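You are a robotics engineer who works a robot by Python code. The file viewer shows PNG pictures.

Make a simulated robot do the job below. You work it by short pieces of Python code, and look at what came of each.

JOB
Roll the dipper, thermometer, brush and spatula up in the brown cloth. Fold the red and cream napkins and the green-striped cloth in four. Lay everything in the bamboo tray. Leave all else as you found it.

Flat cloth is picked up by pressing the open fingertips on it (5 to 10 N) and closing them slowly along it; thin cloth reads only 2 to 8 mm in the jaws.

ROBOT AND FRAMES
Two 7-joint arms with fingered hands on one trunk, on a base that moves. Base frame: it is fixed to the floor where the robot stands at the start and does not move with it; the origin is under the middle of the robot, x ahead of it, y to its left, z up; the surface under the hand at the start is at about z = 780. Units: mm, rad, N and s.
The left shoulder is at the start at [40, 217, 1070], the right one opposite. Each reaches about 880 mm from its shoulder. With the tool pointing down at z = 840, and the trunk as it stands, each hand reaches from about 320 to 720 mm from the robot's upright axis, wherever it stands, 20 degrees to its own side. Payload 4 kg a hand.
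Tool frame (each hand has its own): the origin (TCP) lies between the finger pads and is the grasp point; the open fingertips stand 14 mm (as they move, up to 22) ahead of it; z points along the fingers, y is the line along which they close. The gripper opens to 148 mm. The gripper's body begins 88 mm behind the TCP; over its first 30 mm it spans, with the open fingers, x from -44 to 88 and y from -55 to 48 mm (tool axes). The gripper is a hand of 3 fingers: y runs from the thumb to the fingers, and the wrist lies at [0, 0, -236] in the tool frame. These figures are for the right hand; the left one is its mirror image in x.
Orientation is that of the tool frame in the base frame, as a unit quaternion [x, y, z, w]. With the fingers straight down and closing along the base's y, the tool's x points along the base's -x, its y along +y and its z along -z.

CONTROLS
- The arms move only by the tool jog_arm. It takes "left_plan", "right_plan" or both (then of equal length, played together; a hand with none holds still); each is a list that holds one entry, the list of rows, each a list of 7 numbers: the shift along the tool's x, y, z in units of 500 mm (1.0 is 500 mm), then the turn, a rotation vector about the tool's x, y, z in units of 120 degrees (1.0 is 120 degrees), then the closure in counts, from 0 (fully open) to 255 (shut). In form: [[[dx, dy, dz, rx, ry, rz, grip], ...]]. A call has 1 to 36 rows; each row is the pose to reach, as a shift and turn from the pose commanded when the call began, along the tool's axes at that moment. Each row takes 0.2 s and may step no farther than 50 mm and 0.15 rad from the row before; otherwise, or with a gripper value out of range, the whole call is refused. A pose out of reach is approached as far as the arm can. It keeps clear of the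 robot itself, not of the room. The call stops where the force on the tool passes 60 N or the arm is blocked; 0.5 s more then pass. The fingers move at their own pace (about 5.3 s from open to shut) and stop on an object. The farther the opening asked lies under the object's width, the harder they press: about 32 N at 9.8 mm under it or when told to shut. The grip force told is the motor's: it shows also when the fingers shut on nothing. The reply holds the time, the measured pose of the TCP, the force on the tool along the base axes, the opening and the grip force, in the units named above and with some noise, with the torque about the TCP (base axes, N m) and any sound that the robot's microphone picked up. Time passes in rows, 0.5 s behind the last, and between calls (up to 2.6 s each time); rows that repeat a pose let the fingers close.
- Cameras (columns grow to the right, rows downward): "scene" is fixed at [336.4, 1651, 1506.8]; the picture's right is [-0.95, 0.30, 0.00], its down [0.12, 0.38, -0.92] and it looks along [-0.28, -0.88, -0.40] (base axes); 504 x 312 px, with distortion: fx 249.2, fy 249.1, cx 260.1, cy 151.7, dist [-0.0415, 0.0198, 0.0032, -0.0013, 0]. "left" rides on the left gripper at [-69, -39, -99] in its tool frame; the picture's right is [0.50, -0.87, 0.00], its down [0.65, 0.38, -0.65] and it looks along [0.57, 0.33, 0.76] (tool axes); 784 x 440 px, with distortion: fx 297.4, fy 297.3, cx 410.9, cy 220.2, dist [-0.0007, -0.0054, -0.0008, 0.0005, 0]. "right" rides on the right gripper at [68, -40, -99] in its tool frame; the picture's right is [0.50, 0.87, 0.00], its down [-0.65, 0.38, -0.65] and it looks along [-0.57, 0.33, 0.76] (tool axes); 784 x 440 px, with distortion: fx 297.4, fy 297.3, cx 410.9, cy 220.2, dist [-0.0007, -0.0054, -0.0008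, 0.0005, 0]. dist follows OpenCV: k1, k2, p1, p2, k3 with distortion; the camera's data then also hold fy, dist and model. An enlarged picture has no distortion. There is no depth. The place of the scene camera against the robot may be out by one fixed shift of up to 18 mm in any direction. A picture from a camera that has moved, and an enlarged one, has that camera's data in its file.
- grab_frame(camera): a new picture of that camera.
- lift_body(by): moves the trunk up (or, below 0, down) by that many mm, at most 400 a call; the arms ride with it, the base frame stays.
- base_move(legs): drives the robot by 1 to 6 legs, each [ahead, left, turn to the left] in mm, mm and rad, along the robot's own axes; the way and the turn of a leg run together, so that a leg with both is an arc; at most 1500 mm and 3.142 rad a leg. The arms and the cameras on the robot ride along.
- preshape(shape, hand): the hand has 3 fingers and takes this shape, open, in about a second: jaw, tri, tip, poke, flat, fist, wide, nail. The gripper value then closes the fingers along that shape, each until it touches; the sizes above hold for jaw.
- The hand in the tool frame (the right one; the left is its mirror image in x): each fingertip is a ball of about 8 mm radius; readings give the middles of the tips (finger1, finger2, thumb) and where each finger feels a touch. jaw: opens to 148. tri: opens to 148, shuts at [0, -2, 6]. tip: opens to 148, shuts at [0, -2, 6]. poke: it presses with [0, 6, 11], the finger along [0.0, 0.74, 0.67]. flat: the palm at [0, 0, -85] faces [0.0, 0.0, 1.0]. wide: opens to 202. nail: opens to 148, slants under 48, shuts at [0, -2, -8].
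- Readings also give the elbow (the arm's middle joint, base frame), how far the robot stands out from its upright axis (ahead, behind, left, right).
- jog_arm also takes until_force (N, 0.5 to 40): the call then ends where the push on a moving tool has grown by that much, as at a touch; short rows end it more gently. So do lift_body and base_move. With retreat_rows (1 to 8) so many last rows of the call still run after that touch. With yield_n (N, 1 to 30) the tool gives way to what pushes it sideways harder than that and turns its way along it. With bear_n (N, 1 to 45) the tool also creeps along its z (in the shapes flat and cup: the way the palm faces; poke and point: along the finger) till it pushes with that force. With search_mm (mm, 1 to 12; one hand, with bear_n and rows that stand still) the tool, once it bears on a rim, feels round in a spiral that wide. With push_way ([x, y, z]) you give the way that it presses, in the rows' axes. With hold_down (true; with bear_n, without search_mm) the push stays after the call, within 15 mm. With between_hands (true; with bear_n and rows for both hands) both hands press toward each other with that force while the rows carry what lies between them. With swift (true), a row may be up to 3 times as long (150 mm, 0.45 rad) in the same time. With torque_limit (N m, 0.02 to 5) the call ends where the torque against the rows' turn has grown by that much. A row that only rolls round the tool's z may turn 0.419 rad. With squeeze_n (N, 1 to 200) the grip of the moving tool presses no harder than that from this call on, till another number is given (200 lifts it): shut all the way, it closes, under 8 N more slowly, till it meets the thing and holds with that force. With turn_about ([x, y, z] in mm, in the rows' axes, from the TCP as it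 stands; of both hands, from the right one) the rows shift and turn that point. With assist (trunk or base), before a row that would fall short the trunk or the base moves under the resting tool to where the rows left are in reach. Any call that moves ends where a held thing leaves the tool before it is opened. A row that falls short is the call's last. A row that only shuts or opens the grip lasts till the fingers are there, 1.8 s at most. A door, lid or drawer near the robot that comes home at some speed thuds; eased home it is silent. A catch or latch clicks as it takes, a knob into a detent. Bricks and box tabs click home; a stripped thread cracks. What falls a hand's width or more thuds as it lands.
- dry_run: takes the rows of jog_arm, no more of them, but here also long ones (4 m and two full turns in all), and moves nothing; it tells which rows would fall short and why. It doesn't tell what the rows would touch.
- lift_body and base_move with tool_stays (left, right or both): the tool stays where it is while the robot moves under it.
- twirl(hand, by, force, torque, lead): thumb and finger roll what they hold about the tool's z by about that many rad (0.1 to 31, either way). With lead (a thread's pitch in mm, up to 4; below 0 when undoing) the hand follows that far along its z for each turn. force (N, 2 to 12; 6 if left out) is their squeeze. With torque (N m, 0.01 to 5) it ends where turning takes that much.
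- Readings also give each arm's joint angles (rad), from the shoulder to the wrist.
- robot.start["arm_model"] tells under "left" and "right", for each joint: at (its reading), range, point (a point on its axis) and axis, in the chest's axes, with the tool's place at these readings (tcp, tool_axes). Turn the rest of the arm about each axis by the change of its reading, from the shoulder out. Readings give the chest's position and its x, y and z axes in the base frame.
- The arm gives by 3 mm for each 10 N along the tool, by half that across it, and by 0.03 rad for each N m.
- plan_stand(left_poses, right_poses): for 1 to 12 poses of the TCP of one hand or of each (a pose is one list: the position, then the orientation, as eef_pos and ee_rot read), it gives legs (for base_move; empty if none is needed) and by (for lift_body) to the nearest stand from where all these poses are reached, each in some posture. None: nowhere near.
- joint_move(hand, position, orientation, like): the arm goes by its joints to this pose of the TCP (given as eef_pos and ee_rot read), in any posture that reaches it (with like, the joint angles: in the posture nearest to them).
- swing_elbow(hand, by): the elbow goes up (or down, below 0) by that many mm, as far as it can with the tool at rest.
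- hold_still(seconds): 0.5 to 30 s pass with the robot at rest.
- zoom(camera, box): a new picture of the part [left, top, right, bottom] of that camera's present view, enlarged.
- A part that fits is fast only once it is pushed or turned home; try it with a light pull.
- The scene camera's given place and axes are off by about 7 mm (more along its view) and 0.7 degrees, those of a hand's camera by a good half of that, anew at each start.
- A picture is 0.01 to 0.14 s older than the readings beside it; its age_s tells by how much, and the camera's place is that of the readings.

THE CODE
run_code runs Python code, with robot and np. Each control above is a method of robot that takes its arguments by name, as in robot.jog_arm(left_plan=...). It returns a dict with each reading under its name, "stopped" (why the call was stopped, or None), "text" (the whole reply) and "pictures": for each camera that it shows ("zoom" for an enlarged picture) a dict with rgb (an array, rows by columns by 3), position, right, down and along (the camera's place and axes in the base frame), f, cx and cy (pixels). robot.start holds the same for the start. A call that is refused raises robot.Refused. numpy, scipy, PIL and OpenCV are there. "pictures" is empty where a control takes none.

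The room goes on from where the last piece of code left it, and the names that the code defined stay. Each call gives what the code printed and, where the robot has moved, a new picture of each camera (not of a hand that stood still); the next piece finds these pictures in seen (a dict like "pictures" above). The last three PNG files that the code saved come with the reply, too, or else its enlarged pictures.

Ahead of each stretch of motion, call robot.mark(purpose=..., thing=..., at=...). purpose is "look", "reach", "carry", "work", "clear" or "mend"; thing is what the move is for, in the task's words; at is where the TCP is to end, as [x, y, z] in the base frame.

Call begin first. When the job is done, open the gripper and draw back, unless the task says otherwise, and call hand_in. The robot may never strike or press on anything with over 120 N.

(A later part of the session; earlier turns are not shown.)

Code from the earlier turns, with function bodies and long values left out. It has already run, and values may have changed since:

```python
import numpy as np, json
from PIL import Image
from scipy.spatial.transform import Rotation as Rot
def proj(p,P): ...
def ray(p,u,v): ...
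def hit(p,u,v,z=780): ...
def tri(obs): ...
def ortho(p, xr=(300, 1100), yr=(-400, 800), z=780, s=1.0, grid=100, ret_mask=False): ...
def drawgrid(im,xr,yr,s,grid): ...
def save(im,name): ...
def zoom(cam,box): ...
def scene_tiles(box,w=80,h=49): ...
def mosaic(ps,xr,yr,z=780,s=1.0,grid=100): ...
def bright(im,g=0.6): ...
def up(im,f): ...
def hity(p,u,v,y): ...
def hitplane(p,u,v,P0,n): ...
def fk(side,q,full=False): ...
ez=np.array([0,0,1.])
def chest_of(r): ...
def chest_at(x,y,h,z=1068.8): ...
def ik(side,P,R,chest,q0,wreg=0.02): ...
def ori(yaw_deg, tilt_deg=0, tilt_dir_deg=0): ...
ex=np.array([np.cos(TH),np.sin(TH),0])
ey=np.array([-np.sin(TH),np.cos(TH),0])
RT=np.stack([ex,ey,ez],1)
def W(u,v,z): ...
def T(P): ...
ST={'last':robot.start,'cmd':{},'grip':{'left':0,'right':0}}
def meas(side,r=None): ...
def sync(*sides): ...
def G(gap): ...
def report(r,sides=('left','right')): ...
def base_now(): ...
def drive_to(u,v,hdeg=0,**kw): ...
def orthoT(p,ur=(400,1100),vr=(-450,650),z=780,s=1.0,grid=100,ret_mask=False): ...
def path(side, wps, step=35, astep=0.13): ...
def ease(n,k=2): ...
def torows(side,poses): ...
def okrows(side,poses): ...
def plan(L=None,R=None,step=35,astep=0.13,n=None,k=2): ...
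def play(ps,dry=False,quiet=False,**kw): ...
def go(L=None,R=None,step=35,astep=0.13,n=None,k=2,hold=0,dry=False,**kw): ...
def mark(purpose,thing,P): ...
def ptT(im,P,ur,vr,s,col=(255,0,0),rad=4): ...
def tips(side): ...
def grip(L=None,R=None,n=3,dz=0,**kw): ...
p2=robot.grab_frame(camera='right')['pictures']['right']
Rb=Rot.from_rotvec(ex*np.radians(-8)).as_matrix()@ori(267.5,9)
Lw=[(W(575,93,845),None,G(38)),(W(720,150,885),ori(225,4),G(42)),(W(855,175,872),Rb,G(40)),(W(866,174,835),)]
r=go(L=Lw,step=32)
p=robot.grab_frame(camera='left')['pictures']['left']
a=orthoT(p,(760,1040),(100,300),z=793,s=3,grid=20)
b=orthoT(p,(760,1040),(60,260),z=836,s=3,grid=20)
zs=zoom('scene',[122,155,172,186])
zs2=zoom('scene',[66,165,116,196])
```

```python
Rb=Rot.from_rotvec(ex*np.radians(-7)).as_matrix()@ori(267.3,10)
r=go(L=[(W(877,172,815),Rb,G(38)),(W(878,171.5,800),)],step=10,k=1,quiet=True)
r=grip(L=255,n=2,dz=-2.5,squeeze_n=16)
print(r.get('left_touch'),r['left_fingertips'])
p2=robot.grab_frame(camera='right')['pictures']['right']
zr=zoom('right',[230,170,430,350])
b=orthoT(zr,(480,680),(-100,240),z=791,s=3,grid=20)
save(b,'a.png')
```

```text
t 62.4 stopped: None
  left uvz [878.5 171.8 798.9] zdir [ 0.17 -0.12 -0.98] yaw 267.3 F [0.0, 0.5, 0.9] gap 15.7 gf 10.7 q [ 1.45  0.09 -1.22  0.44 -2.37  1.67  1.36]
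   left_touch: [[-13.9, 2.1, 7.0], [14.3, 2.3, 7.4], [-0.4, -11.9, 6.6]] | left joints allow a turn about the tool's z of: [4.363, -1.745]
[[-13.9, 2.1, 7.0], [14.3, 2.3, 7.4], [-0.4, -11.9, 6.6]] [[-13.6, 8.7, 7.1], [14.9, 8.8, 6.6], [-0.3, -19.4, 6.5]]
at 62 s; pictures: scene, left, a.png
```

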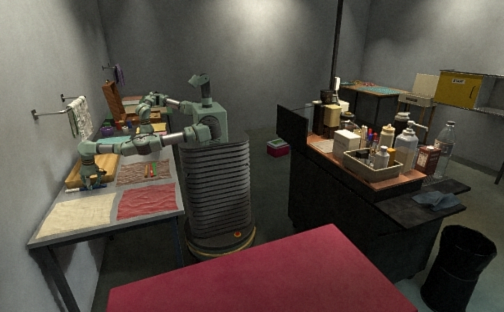

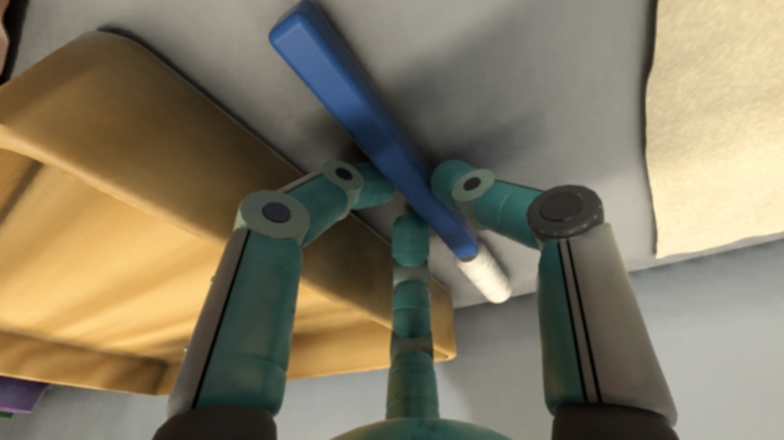

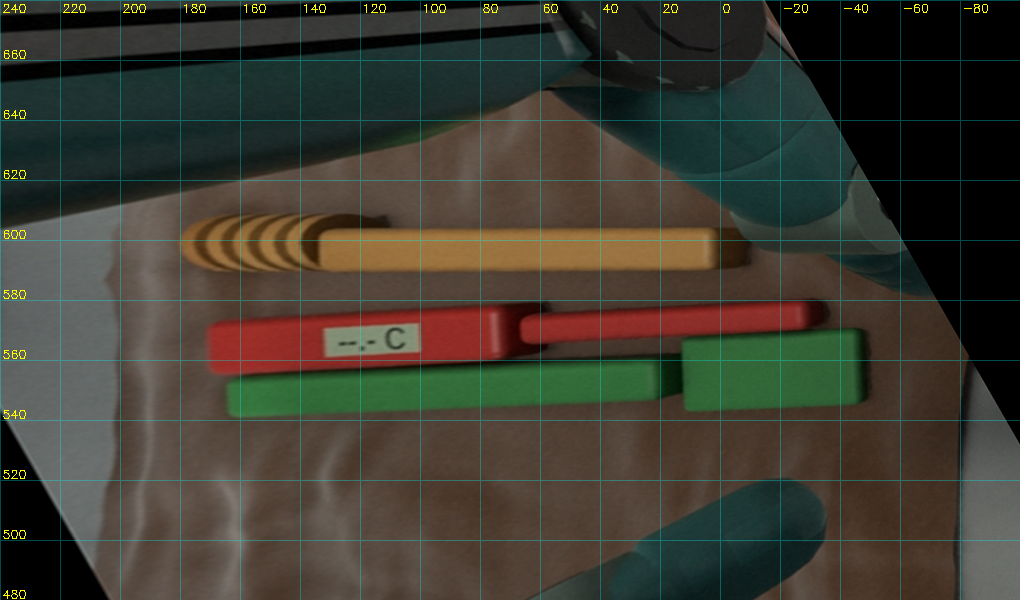

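```python
Rp=Rot.from_rotvec(ez*np.radians(-86)).as_matrix()@Rb
Pt=W(562,86,801)-Rp@np.array([0,-4.9,8])
print(T(Pt))
mark('carry','brush',Pt)
Rmid=Rot.from_rotvec(ez*np.radians(-35)).as_matrix()@Rb
r=go(L=[(W(872,178,835),),(W(830,185,875),Rot.from_rotvec(ez*np.radians(-5)).as_matrix()@Rb),(W(700,160,880),Rmid),(Pt+W(12,8,42),Rp),(Pt+W(0,0,14),)],step=30)
print(r.get('left_touch'))
p=robot.grab_frame(camera='left')['pictures']['left']
a=orthoT(p,(500,660),(-60,240),z=791,s=3.5,grid=20)
b=orthoT(p,(500,660),(-60,240),z=821,s=3.5,grid=20)
save(np.vstack([a,b]),'a.png')
zs=zoom('scene',[122,155,172,186]); zr=zoom('right',[230,170,430,350]); save(up(zs['rgb'],2),'b.png'); save(up(zr['rgb'],1.5),'c.png')
```

```text
[557.99  87.34 809.38]
t 67.3 stopped: None
  left uvz [558.1  88.1 823.8] zdir [-0.1  -0.19 -0.98] yaw 181.4 F [-0.4, 1.0, 0.2] gap 18.5 gf 16.0 q [ 1.35  0.48 -1.35  2.   -2.21  1.92  0.92]
   left_touch: [-, -, [0.6, -12.9, 4.9]] | left joints allow a turn about the tool's z of: [4.014, -2.618]
[None, None, [0.6, -12.9, 4.9]]
at 67 s; pictures: scene, left, a.png, b.png, c.png
```

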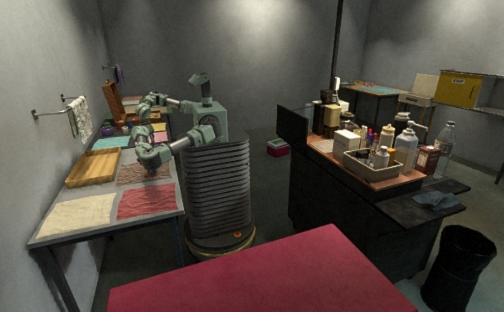

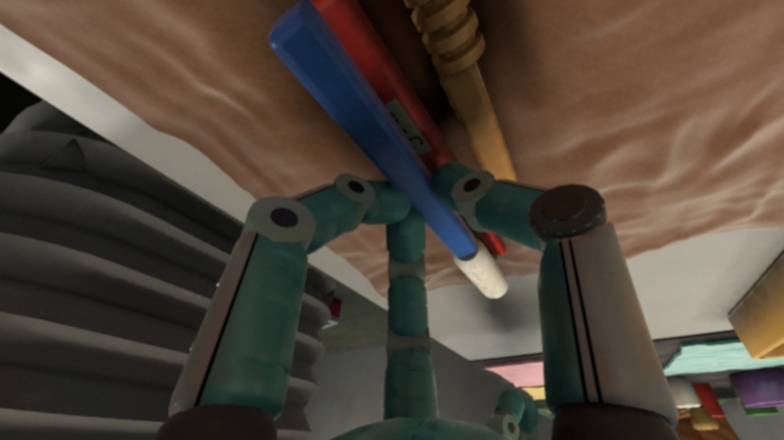

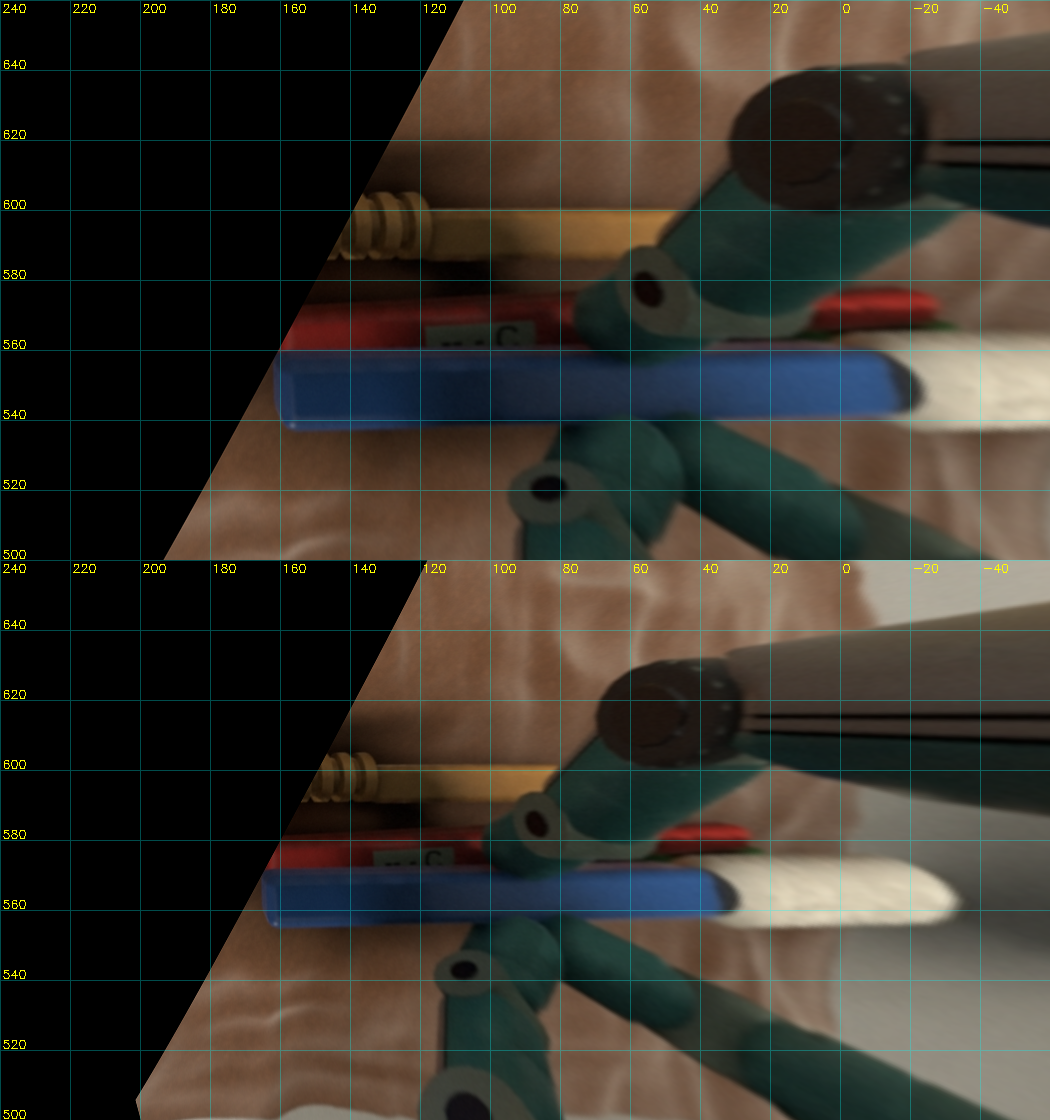

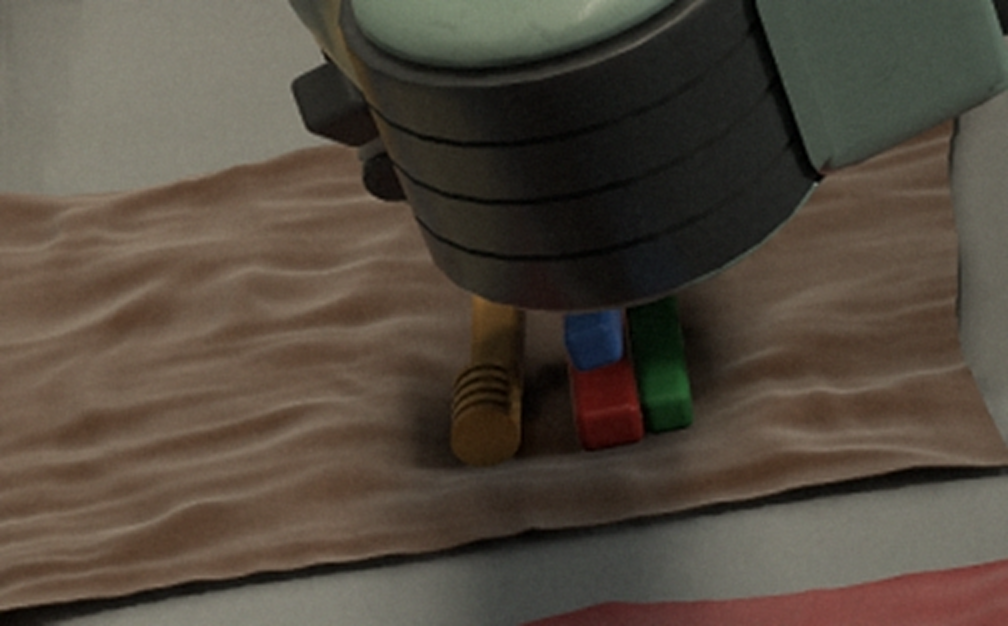

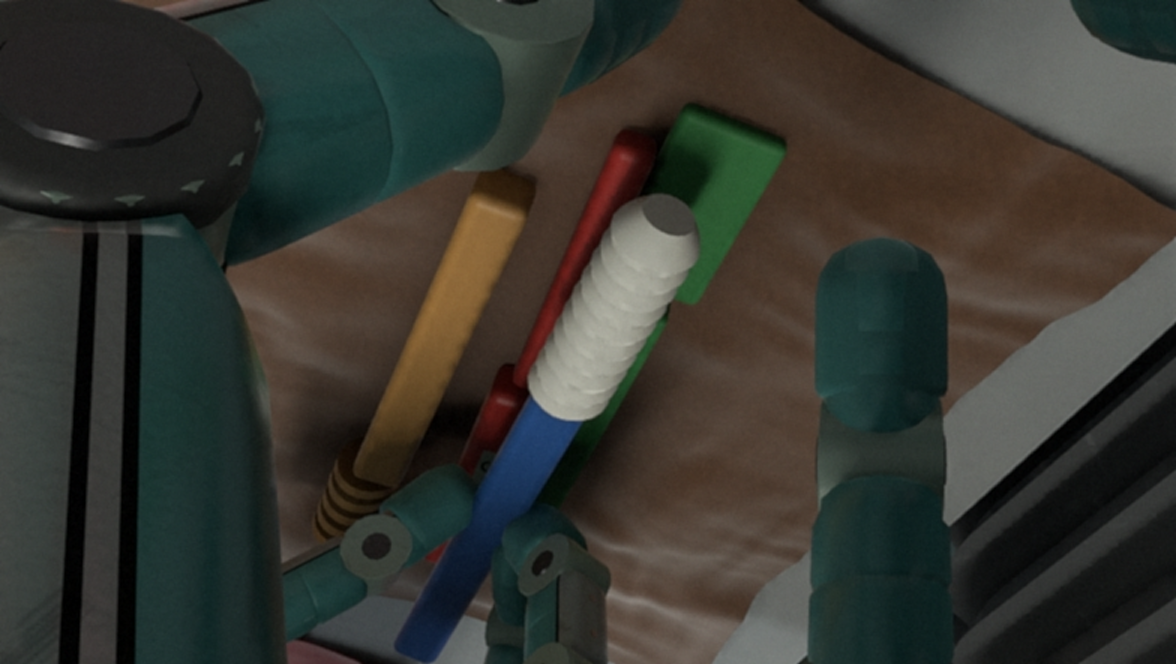

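```python
Rp2=Rot.from_rotvec(ey*np.radians(-5)).as_matrix()@Rot.from_rotvec(ez*np.radians(-1.0)).as_matrix()@Rp
print(RT.T@Rp2[:,2])
r=go(L=[(W(554.5,85,815),Rp2),(W(554.5,85,804),)],step=2.5,k=0,until_force=3)
print(r.get('left_touch'),r['left_fingertips'])
zs=zoom('scene',[122,155,172,186]); zr=zoom('right',[230,170,430,350]); save(up(zs['rgb'],2),'b.png'); save(up(zr['rgb'],1.5),'c.png')
```

```text
[-0.03 -0.18 -0.98]
  off left [0.5 0.7 6.9]
t 69.6 stopped: stopped in row 9 (left hand): the force on the tool changed by as much as was asked; the commanded pose now lies on the row's line, as far along as the tool got
  left uvz [555.   85.7 810.9] zdir [-0.02 -0.18 -0.98] yaw 180.3 F [-0.5, 0.6, 1.9] gap 18.5 gf 15.9 q [ 1.34  0.48 -1.38  2.08 -2.3   1.89  0.97]
   left_touch: [-, -, [-0.1, -13.2, 5.5]] | left joints allow a turn about the tool's z of: [4.189, -2.443] | stopped in row 9 (left hand): the force on the tool changed by as much as was asked; the commanded pose now lies on the row's line, as far along as the tool got
[None, None, [-0.1, -13.2, 5.5]] [[-5.9, 7.0, 2.1], [6.3, 7.4, 1.8], [-0.2, -17.9, 5.6]]
at 70 s; pictures: scene, left, b.png, c.png
```

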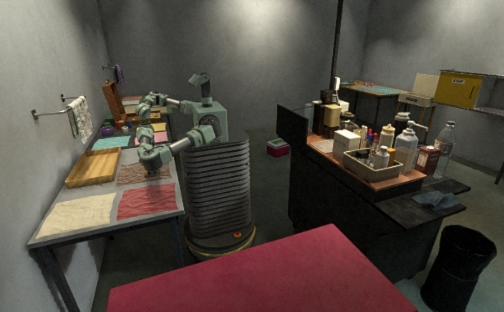

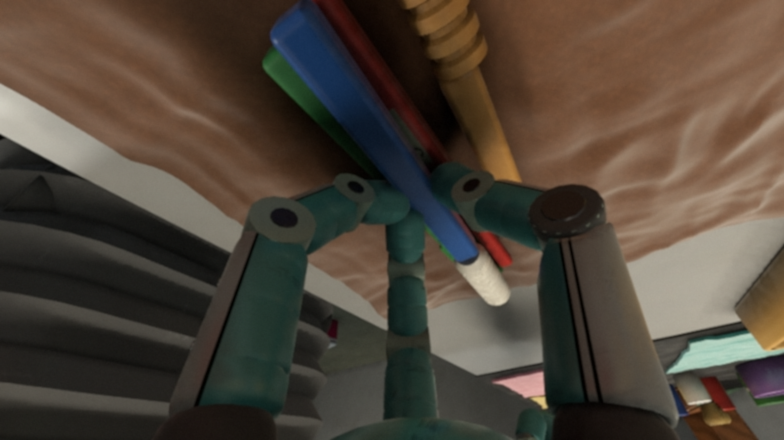

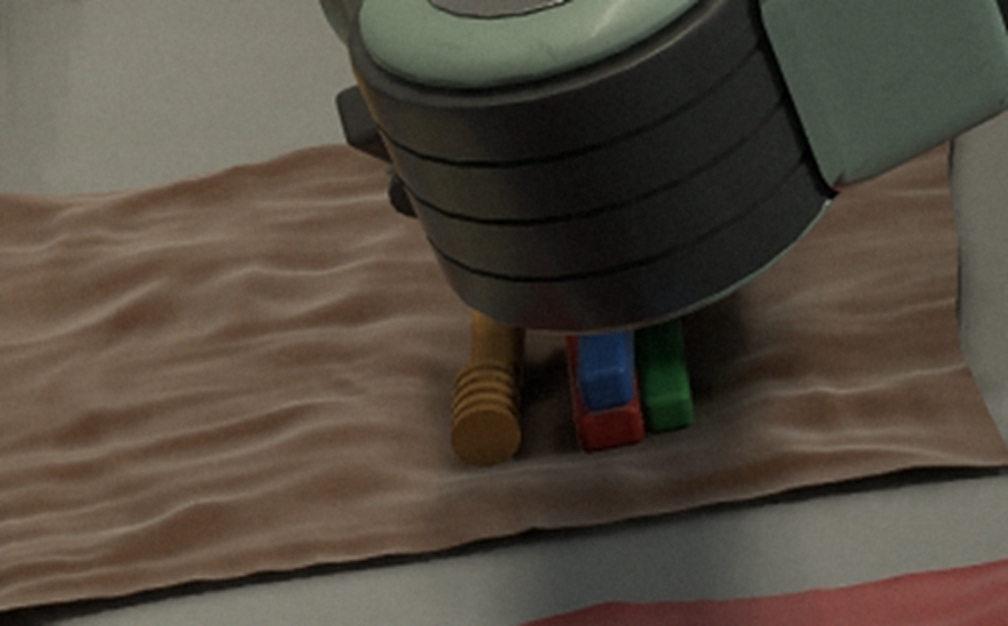

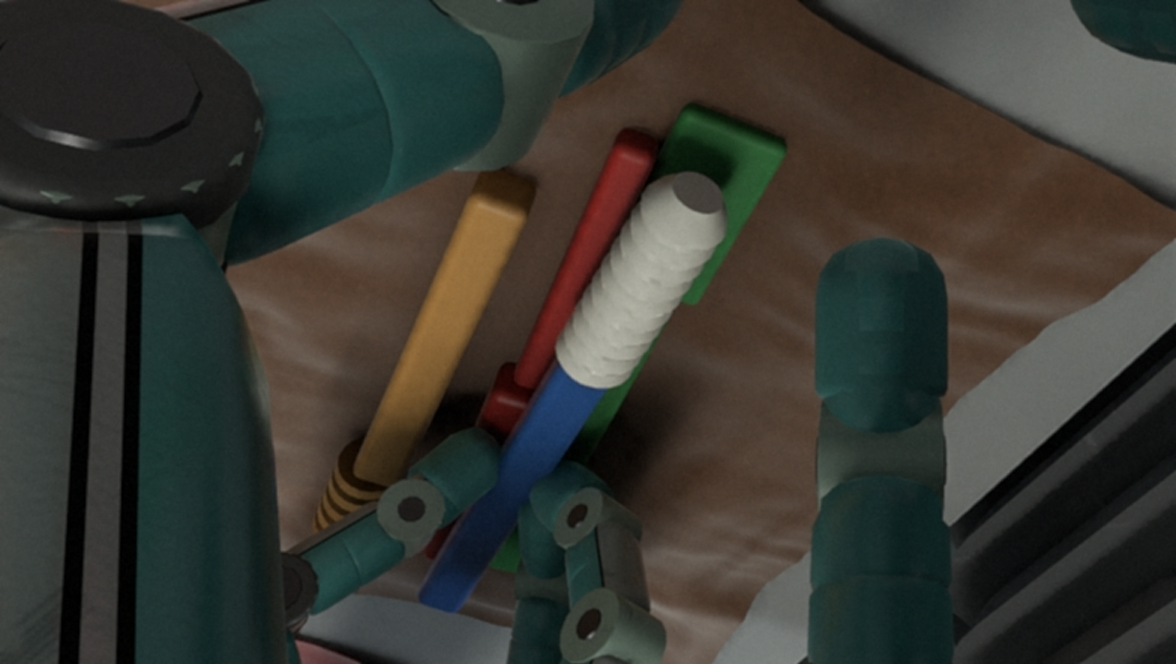

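```python
mark('clear','brush',W(565,150,875))
P,Rm=ST['cmd']['left']
r=play({'left':[(P+0.3*i*ez,Rm,G(g)) for i,g in enumerate([18,24,30,34])]},quiet=True)
r=go(L=[(W(555,90,845),None,G(40)),(W(565,150,878),ori(200),G(44))],step=28,quiet=True)
mark('reach','brown cloth',W(515,165,878))
r=drive_to(103,66)
zs=zoom('scene',[122,155,172,186]); save(up(zs['rgb'],2),'b.png')
pl=robot.grab_frame(camera='left')['pictures']['left'];pr=robot.grab_frame(camera='right')['pictures']['right']
save(np.hstack([orthoT(pl,(400,700),(-120,260),z=783,s=2,grid=20),orthoT(pr,(400,700),(-120,260),z=783,s=2,grid=20)]),'a.png')
```

```text
base uv [102.9  61.4] head 0.13
t 75.0 stopped: None
  left uvz [514.6 172.3 877.1] zdir [-0. -0. -1.] yaw 200.6 F [0.0, 0.4, 0.0] gap 43.1 gf 0.0 q [ 1.54  0.54 -1.39  2.09 -2.26  2.14  1.16]
  right uvz [ 517.5 -102.9  884.3] zdir [-0.  0. -1.] yaw 180.4 F [-0.6, -0.6, -0.5] gap 48.2 gf 0.1 q [ 1.84  0.72 -1.75  2.13 -1.95  1.76  0.83]
at 75 s; pictures: scene, right, left, b.png, a.png
```

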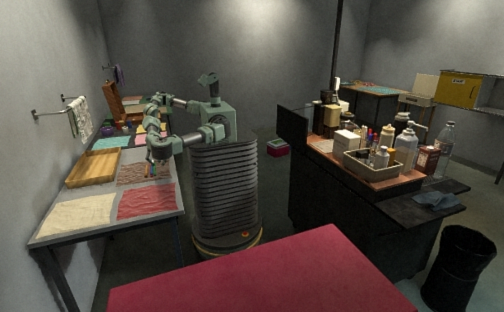

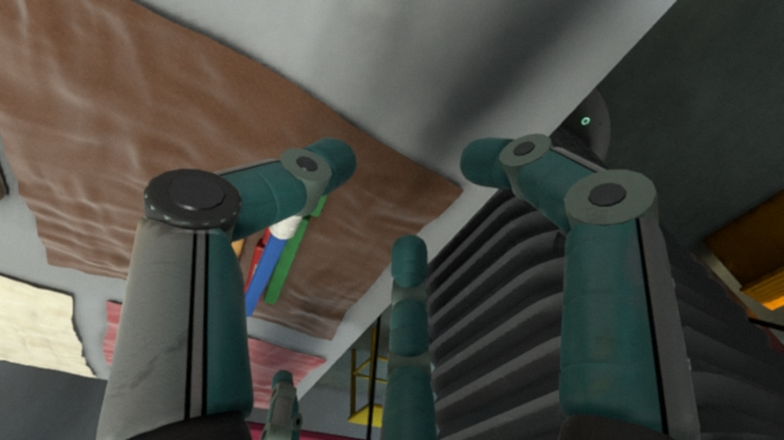

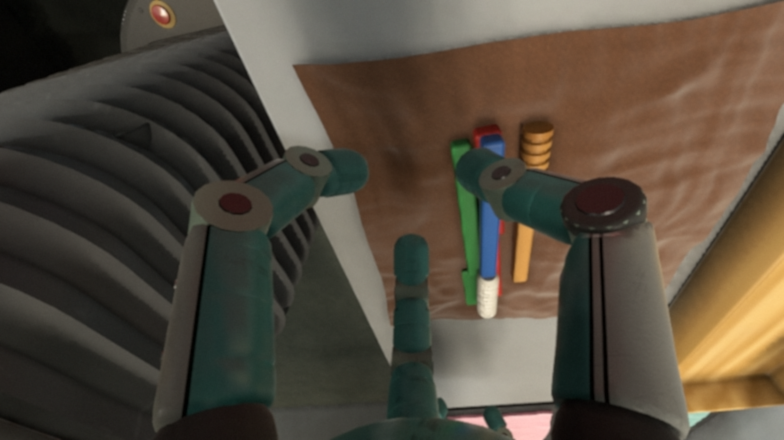

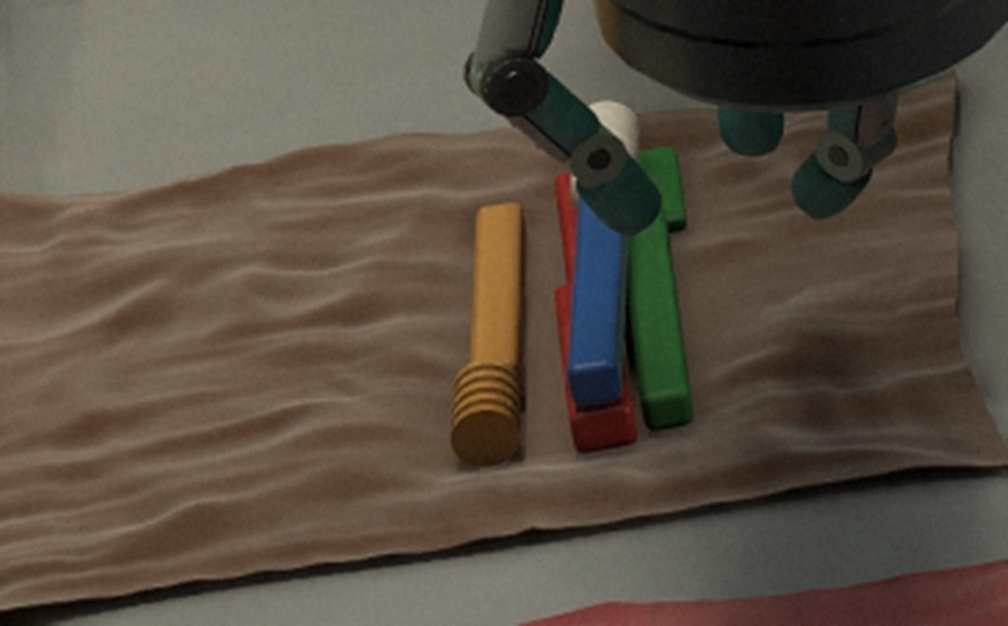

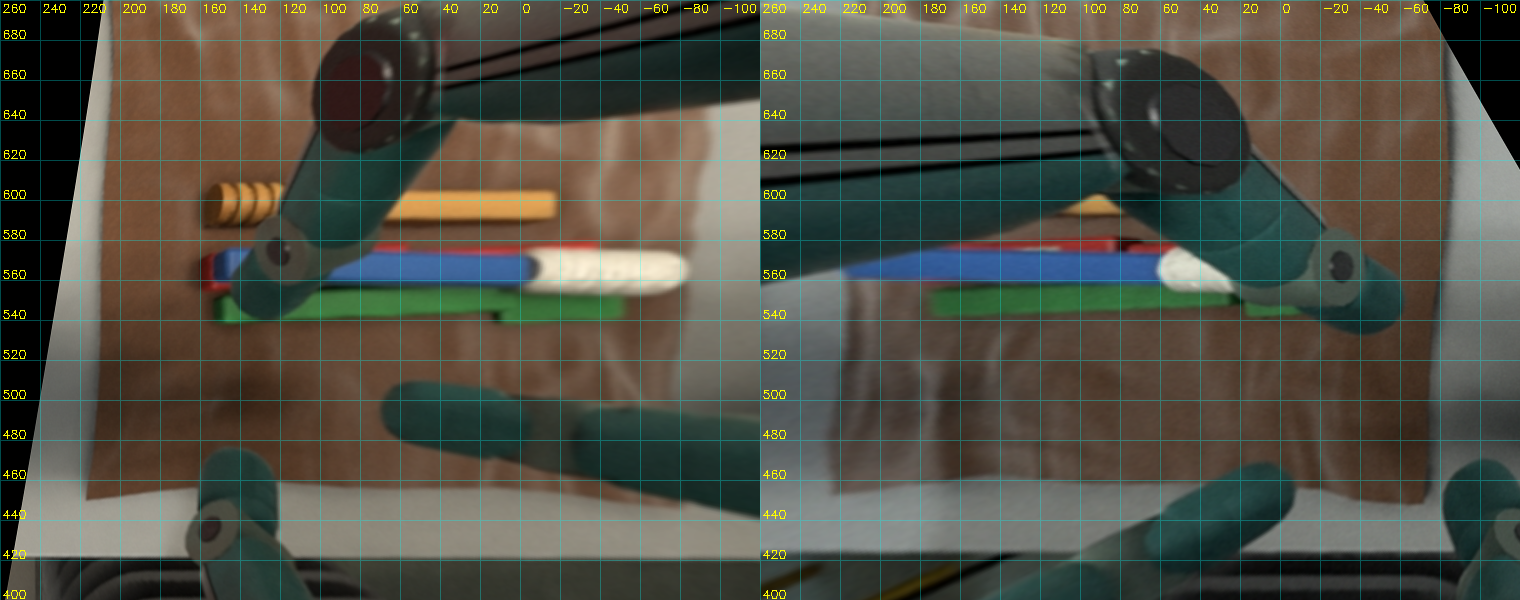

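```python
mark('reach','brown cloth',W(462,155,795))
Lw=[(W(470,158,835),ori(234),G(46)),(W(462,155,801),ori(240),G(46))]
Rw=[(W(468,-28,838),ori(128),G(46)),(W(458,-15,801),ori(120),G(46))]
d=go(L=Lw,R=Rw,dry=True)
if 'every row' in d['text']:
    r=go(L=Lw,R=Rw,step=25)
    r=grip(L=G(46),R=G(46),n=5,bear_n=7)
    print(r.get('left_touch'),r.get('right_touch'))
```

```text
DRY 11 every row is in reach
left fingertips at the last pose, as now bent (base frame): [[419.0, 185.0, 795.0], [466.0, 162.0, 795.0], [462.0, 214.0, 795.0]]
right fingertips at the last pose, as now bent (base frame): [[425.0, 15.0, 795.0], [472.0, 47.0, 795.0], [476.0, -10.0, 795.0]]
t 77.7 stopped: None
  left uvz [460.9 155.  800.9] zdir [-0. -0. -1.] yaw 239.8 F [0.3, 0.1, 0.6] gap 43.4 gf 0.0 q [ 1.28  0.49 -1.36  2.25 -2.52  2.23  1.96]
  right uvz [456.9 -15.  801. ] zdir [-0. -0. -1.] yaw 119.9 F [-0.2, 0.0, 0.1] gap 46.2 gf 0.0 q [ 1.52  0.48 -1.65  2.26 -2.25  1.85  2.25]
   left joints allow a turn about the tool's z of: [5.411, -1.222] | right joints allow a turn about the tool's z of: [1.222, -5.585]
  off left [-0.4  0.4 -5.8]
  off right [-0.8  0.6 -5.8]
t 79.4 stopped: None
  left uvz [461.6 155.4 795.2] zdir [-0. -0. -1.] yaw 239.8 F [-0.3, 0.3, 8.5] gap 45.9 gf 0.2 q [ 1.27  0.49 -1.37  2.25 -2.54  2.22  1.96]
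  right uvz [457.2 -14.4 795.2] zdir [ 0.  0. -1.] yaw 120.0 F [-1.0, -0.5, 10.1] gap 46.8 gf 0.1 q [ 1.51  0.48 -1.66  2.26 -2.27  1.84  2.25]
   left_mean force: [-0.01, 0.0, 4.35] | left_touch: [[-25.0, 14.6, 15.0], -, -] | right_mean force: [-0.67, -0.19, 4.65] | right_touch: [[27.0, 14.9, 15.7], -, -] | left joints allow a turn about the tool's z of: [5.585, -1.222] | right joints allow a turn about the tool's z of: [1.222, -5.585]
[[-25.0, 14.6, 15.0], None, None] [[27.0, 14.9, 15.7], None, None]
at 79 s; pictures: scene, right, left
```

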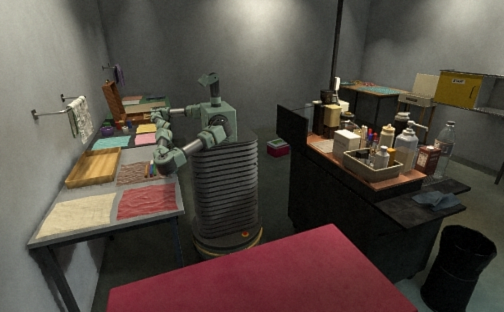

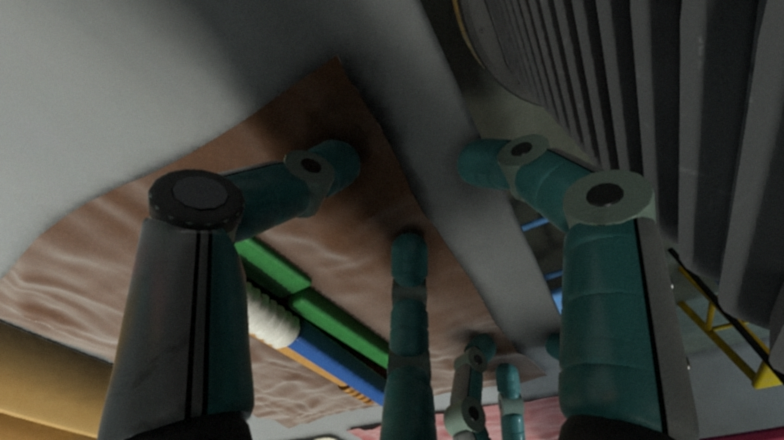

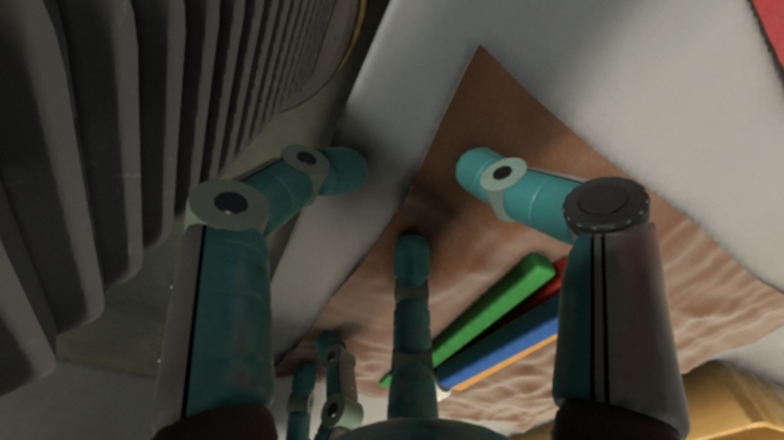

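```python
print([ (s,RT.T@np.array(ST['last'][s+'_ft_torque']),ST['last'][s+'_fingertips']) for s in('left','right')])
def pinch(sides,g0,n=10,bear=7,sq=25,pre=0,tail=2):
    ps={}
    for s in sides:
        P,Rm=ST['cmd'][s]
        ps[s]=[(P,Rm,g0)]*pre+[(P,Rm,g0+(255-g0)*(i+1)/n) for i in range(n)]+[(P,Rm,255)]*tail
    r=play(ps,bear_n=bear,squeeze_n=sq)
    for s in sides: print(s,r[s+'_fingertips'])
    return r
r=pinch(('left','right'),G(46))
def closeups(name='a.png',box=(270,90,550,300),sides=('left','right')):
    save(np.hstack([zoom(s,box)['rgb'] for s in sides]),name)
closeups()
zs=zoom('scene',[122,155,182,192]); save(up(zs['rgb'],2),'b.png')
```

```text
[('left', array([-0.06,  0.03,  0.  ]), [[-26.9, 14.4, 6.0], [25.9, 14.8, 5.5], [-0.5, -30.7, 6.6]]), ('right', array([-0.02, -0.15,  0.05]), [[27.3, 16.4, 5.5], [-26.6, 16.0, 5.0], [-0.6, -30.7, 6.2]])]
t 81.7 stopped: stopped in row 7 (right hand): the held thing left the tool; the commanded pose is now the measured one
  left uvz [462.7 155.2 791.6] zdir [-0. -0. -1.] yaw 239.8 F [0.0, 0.3, 0.9] gap 14.3 gf 21.3 q [ 1.27  0.49 -1.38  2.25 -2.54  2.22  1.96]
  right uvz [458.7 -13.7 795.2] zdir [ 0.  0. -1.] yaw 120.0 F [0.0, -0.9, 1.7] gap 19.9 gf 4.7 q [ 1.51  0.48 -1.66  2.26 -2.27  1.84  2.25]
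   left_mean force: [0.05, -0.38, 4.28] | right_mean force: [-0.98, 0.96, 7.38] | left joints allow a turn about the tool's z of: [5.585, -1.222] | right joints allow a turn about the tool's z of: [1.222, -5.585] | stopped in row 7 (right hand): the held thing left the tool; the commanded pose is now the measured one
left [[-4.9, 2.2, 1.2], [5.8, 2.0, 1.5], [-0.2, -8.3, 1.5]]
right [[11.1, 5.7, 5.6], [-11.2, 5.3, 5.1], [-0.3, -22.6, 4.9]]
at 82 s; pictures: scene, right, left, a.png, b.png
```

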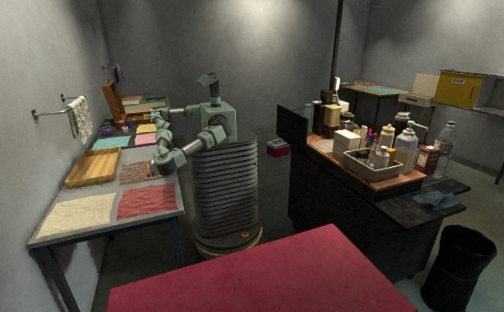

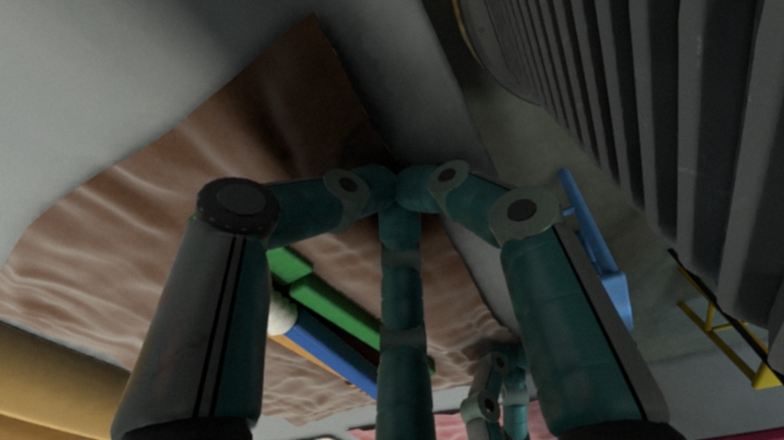

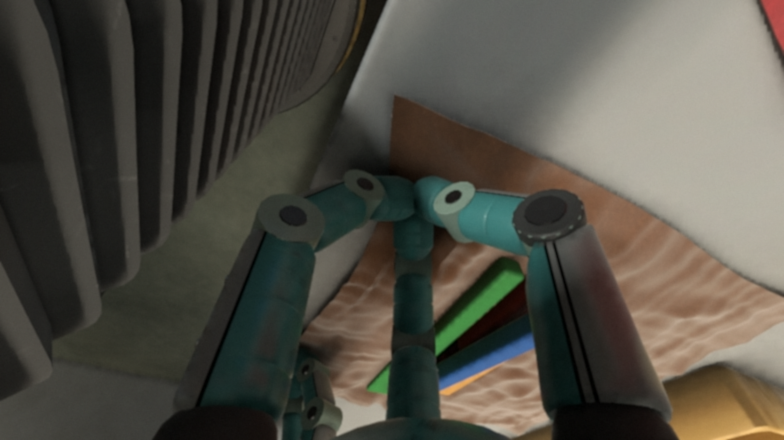

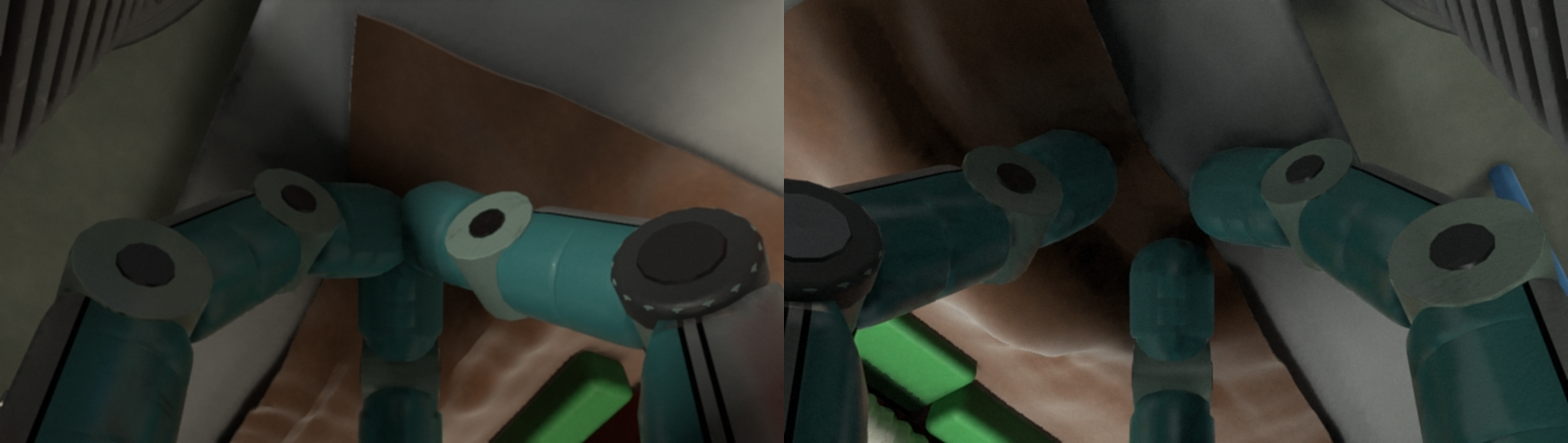

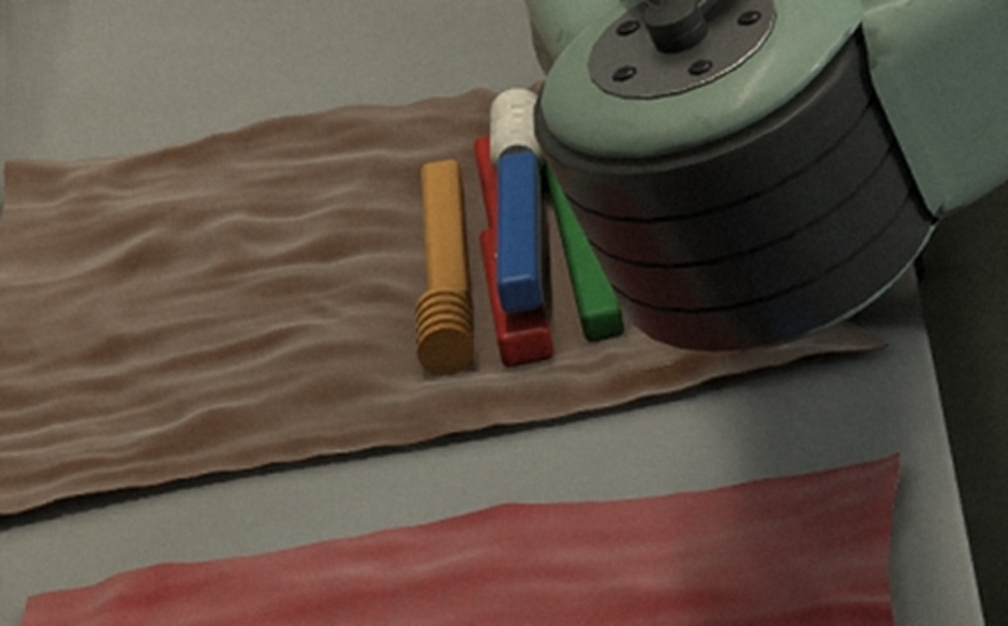

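```python
pl=robot.grab_frame(camera='left');pr=robot.grab_frame(camera='right')
print(pl['text'])
closeups('a.png',(310,110,510,290))
im=np.array(Image.open('a.png')); save(bright(im,0.55),'a.png')
pl=pl['pictures']['left'];pr=pr['pictures']['right']
save(bright(np.hstack([orthoT(pl,(400,700),(-120,260),z=783,s=2,grid=20),orthoT(pr,(400,700),(-120,260),z=783,s=2,grid=20)])),'b.png')
```

```text
taken
at 83 s; pictures: a.png, b.png
```

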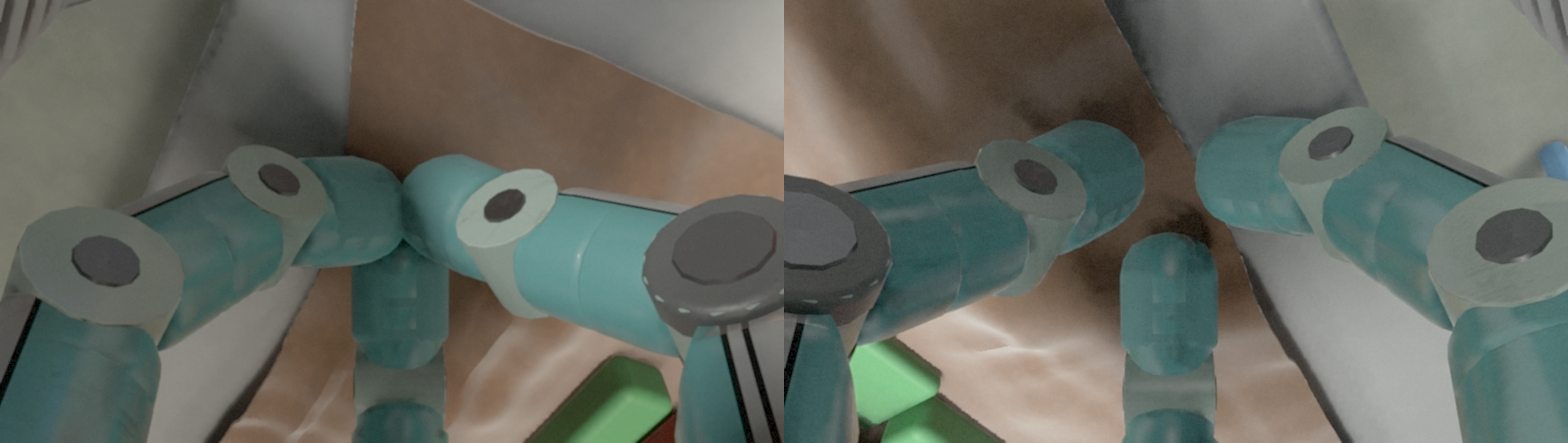

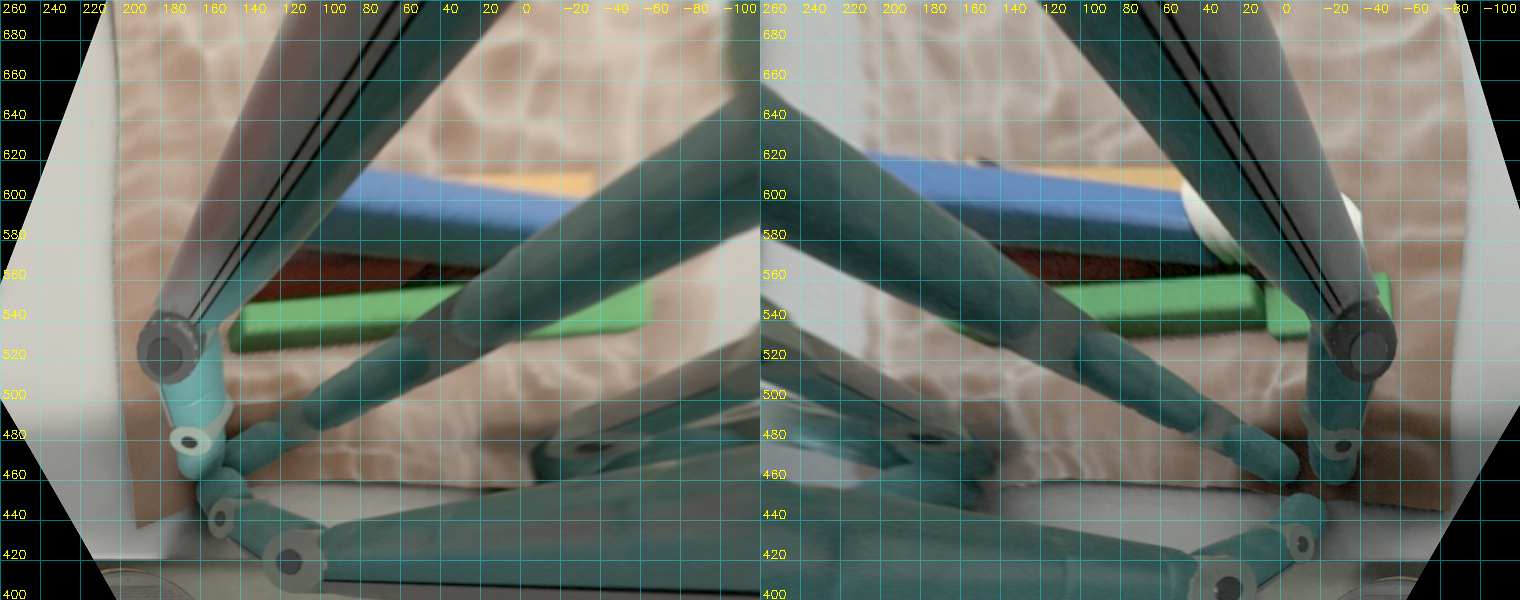

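```python
r=robot.hold_still(seconds=0.5); ST['last']=r; report(r); print(r['left_fingertips'],r['right_fingertips'])
closeups('a.png',(310,110,510,290))
im=np.array(Image.open('a.png')); save(bright(im,0.55),'a.png')
z1=zoom('right',[440,310,580,400]); z2=zoom('left',[260,300,400,400])
save(bright(np.hstack([z2['rgb'],z1['rgb']]),0.55),'b.png')
```

```text
t 83.1 stopped: None
  left uvz [462.  155.1 793.5] zdir [ 0. -0. -1.] yaw 239.8 F [-0.1, -0.5, 6.5] gap 9.8 gf 0.4 q [ 1.27  0.49 -1.37  2.25 -2.54  2.22  1.96]
  right uvz [457.5 -13.6 795.6] zdir [ 0.  0. -1.] yaw 120.1 F [-0.3, -0.3, 1.4] gap 13.4 gf 0.0 q [ 1.51  0.48 -1.66  2.26 -2.27  1.84  2.25]
   left_mean force: [-0.23, -0.43, 5.39] | right_mean force: [-0.19, -0.47, 1.99]
[[-7.3, 2.8, 3.6], [7.8, 4.0, 4.6], [-0.1, -9.0, 4.2]] [[13.7, 6.3, 5.7], [-12.6, 7.0, 6.5], [-0.1, -14.6, 6.2]]
at 83 s; pictures: scene, left, a.png, b.png
```

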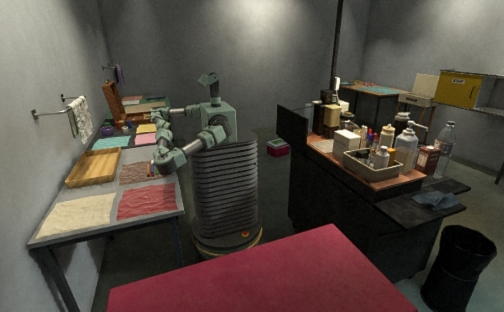

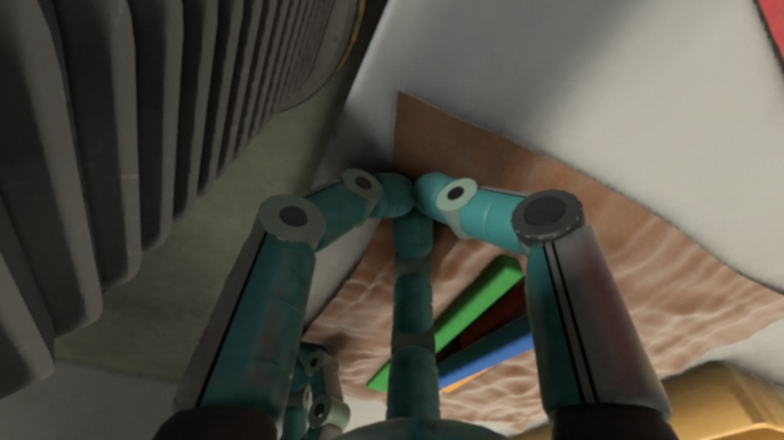

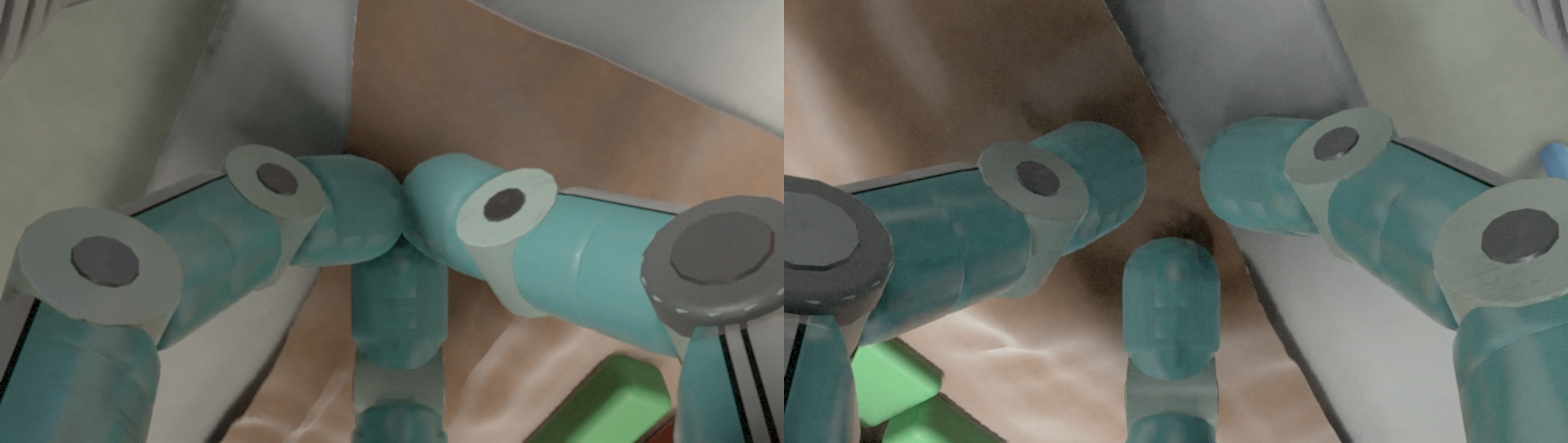

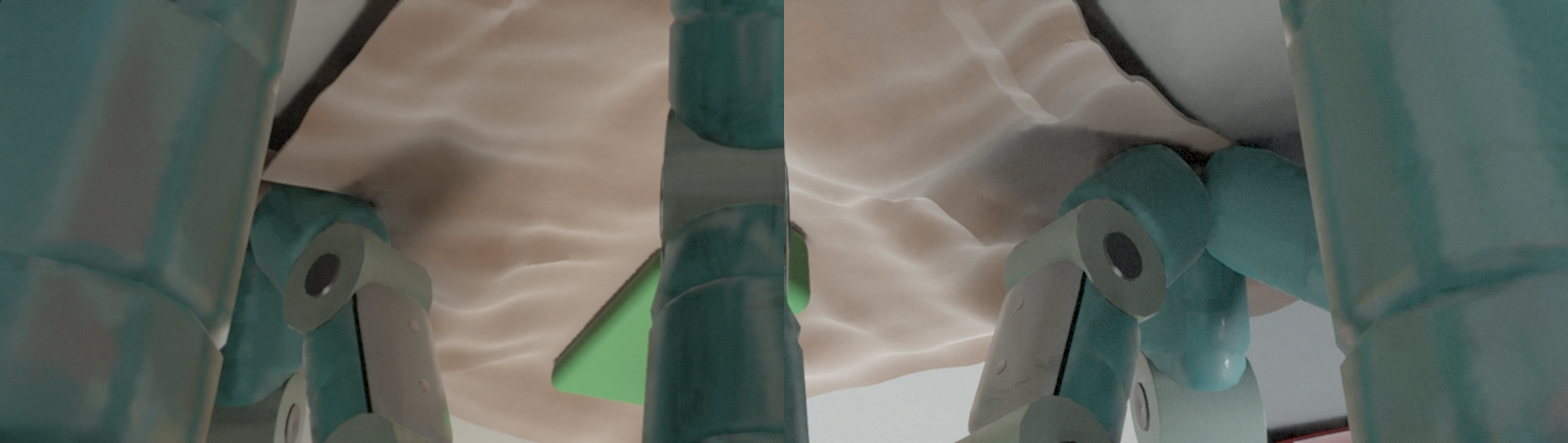

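```python
pl=robot.grab_frame(camera='left')['pictures']['left'];pr=robot.grab_frame(camera='right')['pictures']['right']
for z in (781,785):
    print(z,'right corner',T(hit(pr,338,55,z)),T(hit(pr,317,13,z)),' left corner',T(hit(pl,480,45,z)),T(hit(pl,399,92,z)))
zt=zoom('scene',[68,92,98,146]); save(up(zt['rgb'][:,150:360],3.5),'a.png')
zs=zoom('left',[380,70,784,330]); save(bright(up(zs['rgb'],1.7)),'b.png')
zs=zoom('right',[0,0,400,300]); save(bright(up(zs['rgb'],1.7)),'c.png')
```

```text
781 right corner [451.02 -74.25 781.  ] [449.21 -86.93 781.  ]  left corner [452.35 217.52 781.  ] [436.28 191.15 781.  ]
785 right corner [449.83 -74.54 785.  ] [448.08 -86.78 785.  ]  left corner [451.27 217.75 785.  ] [435.79 192.33 785.  ]
at 83 s; pictures: a.png, b.png, c.png
```

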